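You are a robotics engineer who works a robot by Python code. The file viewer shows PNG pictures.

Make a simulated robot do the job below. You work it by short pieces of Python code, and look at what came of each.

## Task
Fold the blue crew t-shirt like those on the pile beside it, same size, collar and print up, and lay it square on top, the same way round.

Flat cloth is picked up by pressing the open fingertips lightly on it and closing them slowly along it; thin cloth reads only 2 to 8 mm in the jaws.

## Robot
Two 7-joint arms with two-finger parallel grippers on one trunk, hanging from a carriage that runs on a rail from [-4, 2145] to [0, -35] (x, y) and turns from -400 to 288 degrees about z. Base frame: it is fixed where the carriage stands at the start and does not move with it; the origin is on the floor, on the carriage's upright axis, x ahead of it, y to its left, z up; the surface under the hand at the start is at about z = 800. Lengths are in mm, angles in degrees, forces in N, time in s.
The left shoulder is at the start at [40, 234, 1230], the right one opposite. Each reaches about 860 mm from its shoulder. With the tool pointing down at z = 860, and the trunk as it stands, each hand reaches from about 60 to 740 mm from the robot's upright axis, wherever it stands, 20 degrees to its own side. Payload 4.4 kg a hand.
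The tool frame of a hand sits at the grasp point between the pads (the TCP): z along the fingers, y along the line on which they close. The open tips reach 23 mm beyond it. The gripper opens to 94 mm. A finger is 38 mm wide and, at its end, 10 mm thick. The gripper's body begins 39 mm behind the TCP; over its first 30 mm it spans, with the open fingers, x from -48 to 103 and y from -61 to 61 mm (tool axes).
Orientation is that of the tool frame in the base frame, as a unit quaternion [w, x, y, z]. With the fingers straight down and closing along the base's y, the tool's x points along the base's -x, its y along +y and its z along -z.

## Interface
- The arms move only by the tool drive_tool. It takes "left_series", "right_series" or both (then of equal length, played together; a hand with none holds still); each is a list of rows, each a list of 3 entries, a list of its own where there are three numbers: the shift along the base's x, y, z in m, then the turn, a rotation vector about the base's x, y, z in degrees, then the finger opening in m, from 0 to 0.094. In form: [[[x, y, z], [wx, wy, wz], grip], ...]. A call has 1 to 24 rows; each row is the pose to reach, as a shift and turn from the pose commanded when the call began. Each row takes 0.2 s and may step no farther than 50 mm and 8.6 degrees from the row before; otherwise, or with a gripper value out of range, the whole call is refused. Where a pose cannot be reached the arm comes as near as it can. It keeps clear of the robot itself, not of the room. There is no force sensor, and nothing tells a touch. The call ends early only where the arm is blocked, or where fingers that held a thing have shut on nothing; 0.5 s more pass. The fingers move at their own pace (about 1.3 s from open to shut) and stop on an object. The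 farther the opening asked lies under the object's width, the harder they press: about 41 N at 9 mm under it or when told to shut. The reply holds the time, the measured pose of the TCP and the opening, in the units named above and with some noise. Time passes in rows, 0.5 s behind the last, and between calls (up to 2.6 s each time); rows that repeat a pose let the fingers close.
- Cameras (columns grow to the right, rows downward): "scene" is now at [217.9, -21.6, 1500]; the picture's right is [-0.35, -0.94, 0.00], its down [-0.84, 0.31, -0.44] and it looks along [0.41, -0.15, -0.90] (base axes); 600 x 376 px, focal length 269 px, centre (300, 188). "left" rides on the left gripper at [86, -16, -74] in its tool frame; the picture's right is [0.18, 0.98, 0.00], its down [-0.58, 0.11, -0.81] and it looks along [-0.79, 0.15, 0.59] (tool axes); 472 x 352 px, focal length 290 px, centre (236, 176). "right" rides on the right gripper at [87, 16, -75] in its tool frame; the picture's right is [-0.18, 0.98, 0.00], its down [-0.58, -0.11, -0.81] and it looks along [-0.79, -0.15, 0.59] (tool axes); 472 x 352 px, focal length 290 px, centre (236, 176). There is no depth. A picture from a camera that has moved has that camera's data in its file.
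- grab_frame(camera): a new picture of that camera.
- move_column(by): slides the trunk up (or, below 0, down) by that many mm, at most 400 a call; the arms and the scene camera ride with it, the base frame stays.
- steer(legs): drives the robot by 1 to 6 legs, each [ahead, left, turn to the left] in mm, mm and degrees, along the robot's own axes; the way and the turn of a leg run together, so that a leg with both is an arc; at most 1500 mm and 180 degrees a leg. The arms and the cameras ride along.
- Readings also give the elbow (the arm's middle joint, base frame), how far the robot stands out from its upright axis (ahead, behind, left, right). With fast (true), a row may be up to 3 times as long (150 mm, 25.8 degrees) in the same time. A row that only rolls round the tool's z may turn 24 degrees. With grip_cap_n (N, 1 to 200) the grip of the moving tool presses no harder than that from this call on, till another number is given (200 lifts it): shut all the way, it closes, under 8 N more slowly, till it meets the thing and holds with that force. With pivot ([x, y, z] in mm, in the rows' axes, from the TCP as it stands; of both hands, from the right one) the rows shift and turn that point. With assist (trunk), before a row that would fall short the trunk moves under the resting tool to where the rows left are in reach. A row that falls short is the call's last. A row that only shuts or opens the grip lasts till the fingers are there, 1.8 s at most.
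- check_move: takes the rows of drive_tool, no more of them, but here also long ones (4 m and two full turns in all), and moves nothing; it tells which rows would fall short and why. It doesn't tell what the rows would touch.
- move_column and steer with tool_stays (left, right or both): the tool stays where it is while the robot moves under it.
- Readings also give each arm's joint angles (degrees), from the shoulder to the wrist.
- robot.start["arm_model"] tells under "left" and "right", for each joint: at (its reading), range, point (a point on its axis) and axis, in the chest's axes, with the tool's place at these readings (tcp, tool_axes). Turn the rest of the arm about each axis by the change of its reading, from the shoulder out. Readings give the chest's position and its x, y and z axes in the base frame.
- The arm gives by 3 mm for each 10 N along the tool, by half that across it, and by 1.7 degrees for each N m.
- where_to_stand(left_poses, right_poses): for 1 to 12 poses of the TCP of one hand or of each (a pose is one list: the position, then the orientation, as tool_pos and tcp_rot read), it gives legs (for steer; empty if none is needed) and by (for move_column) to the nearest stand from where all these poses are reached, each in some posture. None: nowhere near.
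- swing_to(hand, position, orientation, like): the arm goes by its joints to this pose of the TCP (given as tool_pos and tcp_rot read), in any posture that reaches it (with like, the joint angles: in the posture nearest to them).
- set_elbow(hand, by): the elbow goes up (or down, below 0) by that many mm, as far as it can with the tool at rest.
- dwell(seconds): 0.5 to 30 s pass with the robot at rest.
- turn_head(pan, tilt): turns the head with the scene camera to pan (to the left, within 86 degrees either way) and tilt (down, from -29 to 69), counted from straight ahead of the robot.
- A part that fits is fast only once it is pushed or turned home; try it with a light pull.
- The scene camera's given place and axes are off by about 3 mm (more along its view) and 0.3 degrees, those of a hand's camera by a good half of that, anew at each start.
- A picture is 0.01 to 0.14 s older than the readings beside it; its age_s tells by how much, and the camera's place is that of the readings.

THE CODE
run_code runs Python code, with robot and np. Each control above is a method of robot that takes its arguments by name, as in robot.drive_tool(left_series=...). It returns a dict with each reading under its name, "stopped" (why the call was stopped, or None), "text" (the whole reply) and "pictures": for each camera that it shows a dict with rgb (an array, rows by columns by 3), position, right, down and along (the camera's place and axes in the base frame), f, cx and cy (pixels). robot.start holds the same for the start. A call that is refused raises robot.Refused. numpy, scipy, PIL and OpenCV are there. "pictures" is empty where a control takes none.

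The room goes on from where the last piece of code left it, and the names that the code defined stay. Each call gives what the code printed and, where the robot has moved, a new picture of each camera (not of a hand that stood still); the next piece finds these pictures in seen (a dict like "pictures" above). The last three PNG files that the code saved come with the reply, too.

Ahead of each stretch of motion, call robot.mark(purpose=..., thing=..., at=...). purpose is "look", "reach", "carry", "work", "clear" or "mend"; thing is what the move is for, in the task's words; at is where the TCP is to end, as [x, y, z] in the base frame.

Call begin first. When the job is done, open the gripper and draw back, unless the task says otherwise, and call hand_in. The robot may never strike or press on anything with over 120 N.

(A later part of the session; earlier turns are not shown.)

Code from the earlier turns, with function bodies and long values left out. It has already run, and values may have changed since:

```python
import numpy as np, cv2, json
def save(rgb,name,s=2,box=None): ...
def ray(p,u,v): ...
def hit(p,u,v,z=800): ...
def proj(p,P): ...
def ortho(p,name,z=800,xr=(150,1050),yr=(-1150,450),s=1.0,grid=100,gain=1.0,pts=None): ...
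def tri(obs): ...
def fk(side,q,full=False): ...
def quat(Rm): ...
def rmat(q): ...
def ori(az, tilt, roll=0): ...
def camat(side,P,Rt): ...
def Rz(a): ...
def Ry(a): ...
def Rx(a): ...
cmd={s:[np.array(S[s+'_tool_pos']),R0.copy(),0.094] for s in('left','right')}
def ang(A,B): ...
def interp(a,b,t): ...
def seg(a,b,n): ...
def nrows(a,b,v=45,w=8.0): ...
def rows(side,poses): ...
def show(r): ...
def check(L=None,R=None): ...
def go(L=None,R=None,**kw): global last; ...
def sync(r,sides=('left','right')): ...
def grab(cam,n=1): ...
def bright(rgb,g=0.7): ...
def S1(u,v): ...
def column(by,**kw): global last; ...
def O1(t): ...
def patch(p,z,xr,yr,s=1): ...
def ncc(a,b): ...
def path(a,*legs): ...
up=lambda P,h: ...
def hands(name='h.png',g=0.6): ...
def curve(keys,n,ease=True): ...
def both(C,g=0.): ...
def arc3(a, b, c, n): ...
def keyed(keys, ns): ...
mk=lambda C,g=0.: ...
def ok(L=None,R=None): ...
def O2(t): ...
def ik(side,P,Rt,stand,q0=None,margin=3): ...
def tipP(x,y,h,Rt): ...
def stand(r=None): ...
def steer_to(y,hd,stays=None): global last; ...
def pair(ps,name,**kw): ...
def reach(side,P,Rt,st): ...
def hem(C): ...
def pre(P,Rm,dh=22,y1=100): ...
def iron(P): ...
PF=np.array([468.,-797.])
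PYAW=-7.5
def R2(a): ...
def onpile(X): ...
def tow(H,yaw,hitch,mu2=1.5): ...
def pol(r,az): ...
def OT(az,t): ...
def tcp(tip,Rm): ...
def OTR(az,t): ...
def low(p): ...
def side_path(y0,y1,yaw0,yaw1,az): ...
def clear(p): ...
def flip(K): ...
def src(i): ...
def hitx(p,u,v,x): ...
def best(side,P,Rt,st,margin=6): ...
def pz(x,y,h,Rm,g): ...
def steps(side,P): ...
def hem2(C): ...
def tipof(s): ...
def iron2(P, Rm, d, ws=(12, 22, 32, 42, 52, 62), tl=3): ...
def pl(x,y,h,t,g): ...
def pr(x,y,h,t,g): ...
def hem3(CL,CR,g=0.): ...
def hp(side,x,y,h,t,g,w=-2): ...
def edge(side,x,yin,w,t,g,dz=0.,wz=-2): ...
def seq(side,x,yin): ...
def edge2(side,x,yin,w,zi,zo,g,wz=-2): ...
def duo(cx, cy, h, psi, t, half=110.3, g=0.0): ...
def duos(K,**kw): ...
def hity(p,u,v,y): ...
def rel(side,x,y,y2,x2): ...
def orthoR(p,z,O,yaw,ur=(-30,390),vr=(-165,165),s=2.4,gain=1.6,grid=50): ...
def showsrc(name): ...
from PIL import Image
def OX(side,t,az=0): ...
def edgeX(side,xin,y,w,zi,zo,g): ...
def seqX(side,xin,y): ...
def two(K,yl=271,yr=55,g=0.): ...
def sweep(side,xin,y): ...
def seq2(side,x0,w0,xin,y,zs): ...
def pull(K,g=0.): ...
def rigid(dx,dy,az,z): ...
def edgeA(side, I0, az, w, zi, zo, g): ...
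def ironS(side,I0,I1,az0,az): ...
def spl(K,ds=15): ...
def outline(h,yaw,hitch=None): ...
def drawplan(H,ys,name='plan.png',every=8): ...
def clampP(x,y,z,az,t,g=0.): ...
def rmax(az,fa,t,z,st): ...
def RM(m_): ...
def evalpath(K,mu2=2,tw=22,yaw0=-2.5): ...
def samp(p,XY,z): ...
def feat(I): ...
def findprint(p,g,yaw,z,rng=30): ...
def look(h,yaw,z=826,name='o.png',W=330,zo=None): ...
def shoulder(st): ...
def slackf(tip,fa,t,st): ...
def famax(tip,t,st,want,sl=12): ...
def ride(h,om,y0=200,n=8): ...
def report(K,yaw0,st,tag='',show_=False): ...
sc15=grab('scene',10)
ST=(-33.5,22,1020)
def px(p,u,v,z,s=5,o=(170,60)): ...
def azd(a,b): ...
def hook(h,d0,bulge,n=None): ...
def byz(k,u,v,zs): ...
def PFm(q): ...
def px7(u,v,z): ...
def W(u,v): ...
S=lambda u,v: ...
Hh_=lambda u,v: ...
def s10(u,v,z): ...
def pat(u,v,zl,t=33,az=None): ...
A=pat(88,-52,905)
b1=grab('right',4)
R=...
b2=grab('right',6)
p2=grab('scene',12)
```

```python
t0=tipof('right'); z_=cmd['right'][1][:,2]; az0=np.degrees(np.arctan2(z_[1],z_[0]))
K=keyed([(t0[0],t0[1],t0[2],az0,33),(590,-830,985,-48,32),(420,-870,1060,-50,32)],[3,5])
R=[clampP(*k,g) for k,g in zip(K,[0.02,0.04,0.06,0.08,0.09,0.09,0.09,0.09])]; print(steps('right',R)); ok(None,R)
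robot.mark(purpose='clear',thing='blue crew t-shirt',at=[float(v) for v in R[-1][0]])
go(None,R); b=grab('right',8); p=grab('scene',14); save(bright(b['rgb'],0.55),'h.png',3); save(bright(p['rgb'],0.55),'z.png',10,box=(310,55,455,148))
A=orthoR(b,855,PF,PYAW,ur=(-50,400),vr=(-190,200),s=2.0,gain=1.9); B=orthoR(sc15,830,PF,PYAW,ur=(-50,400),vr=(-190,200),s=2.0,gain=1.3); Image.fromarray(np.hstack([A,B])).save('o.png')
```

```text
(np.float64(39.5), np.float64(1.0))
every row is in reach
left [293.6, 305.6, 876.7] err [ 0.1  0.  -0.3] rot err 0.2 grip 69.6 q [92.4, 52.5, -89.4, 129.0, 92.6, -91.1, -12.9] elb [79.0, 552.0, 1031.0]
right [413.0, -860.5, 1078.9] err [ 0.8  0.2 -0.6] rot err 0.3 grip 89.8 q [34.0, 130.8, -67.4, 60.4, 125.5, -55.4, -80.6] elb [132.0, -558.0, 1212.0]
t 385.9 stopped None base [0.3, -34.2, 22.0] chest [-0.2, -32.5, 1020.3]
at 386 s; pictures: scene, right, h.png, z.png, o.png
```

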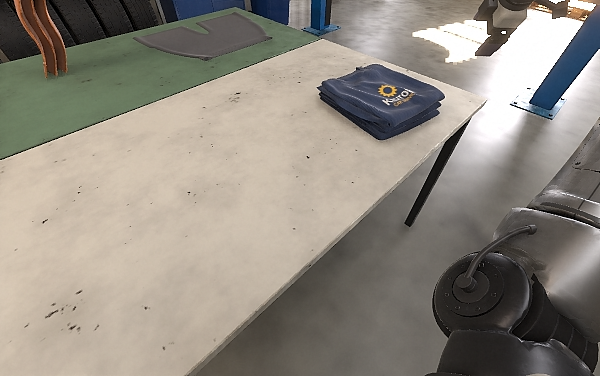

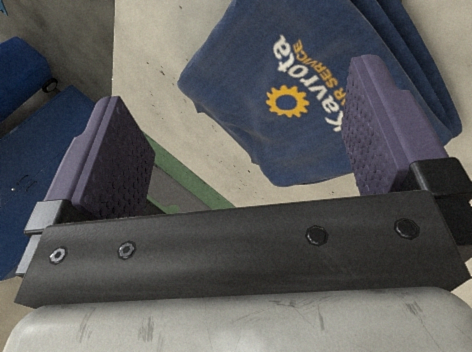

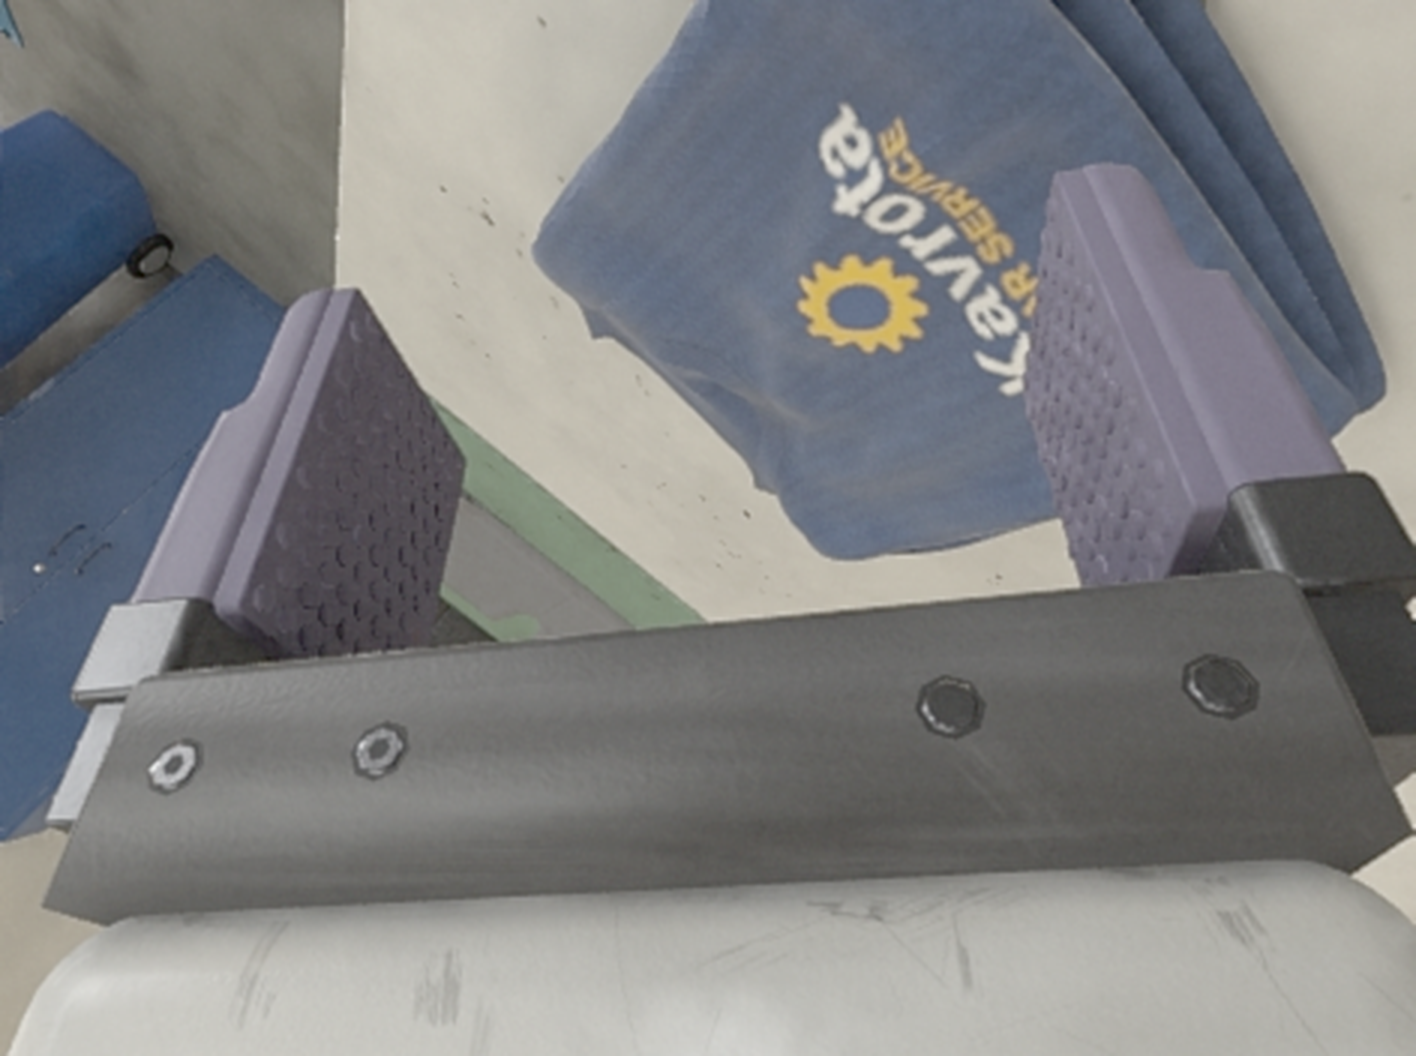

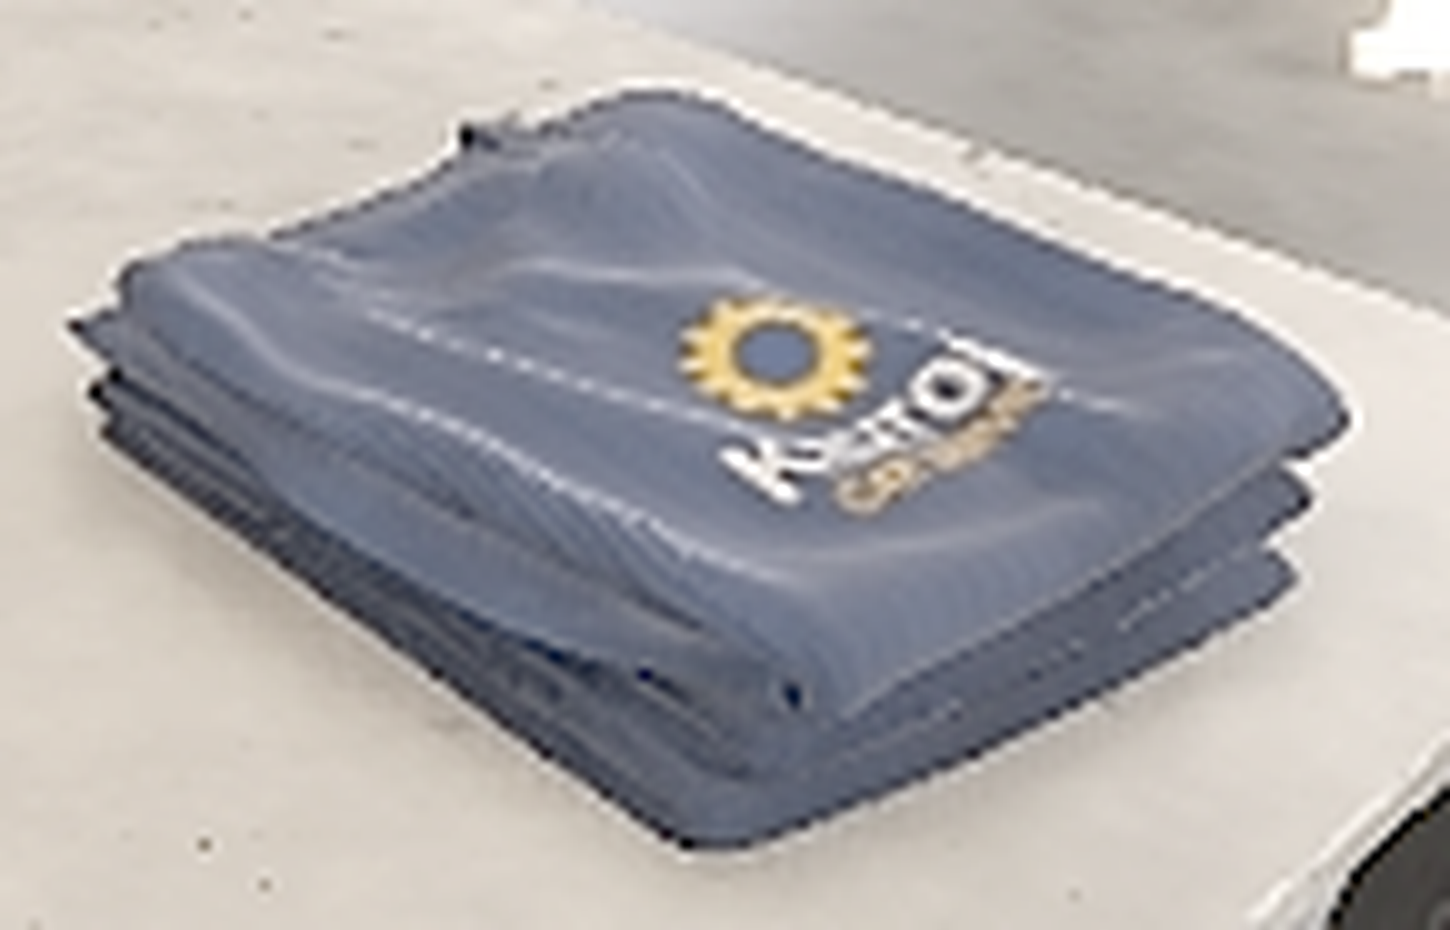

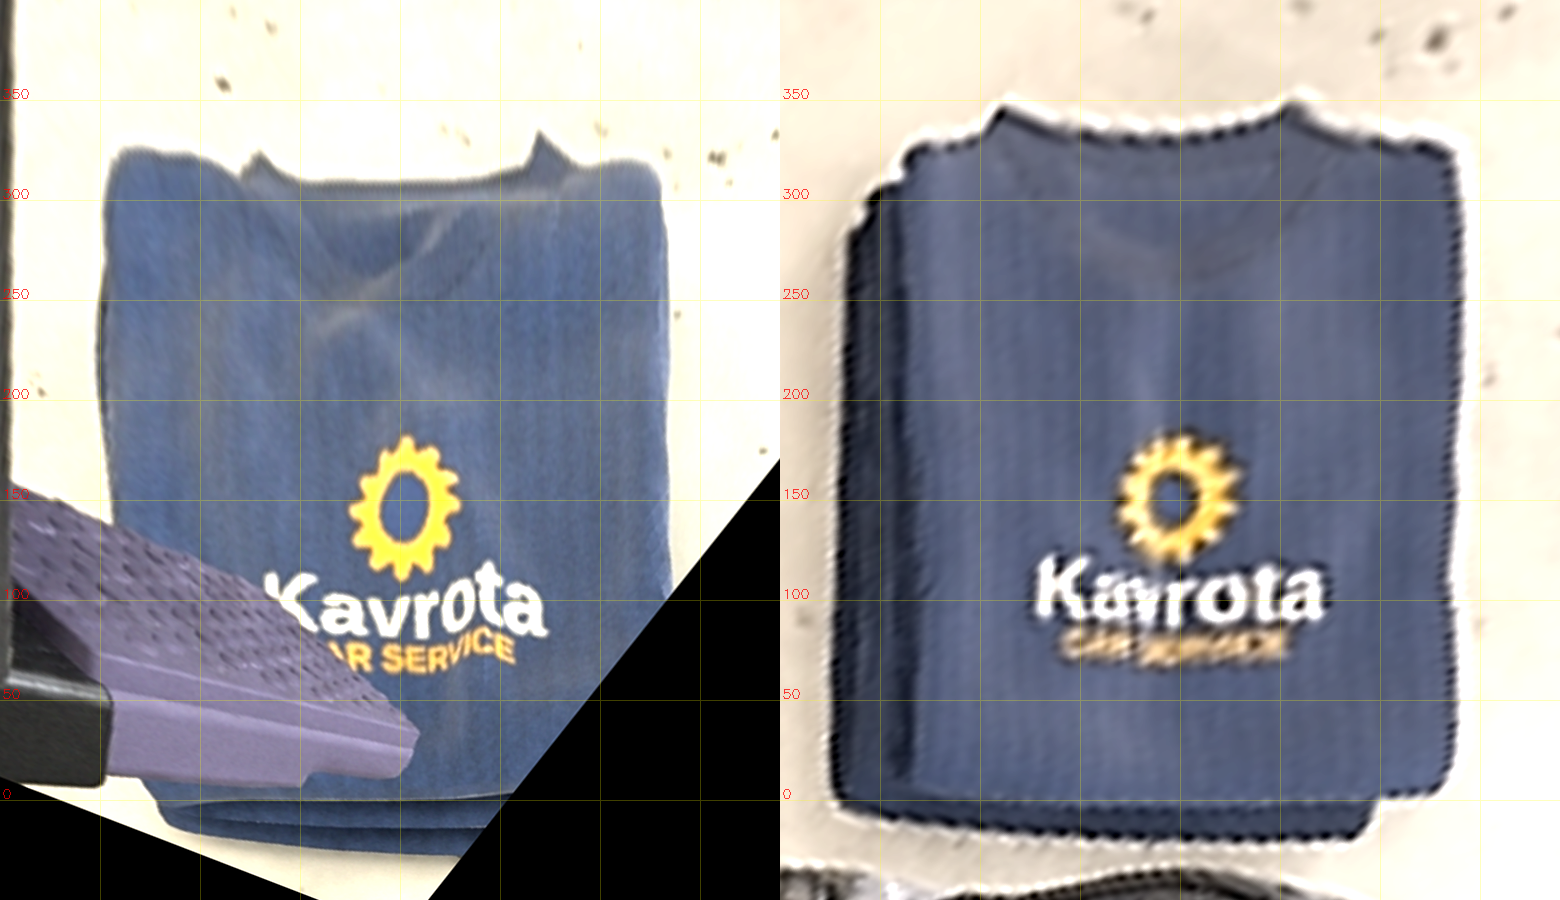

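Request:
hand_in()

```text
Handed in.
```

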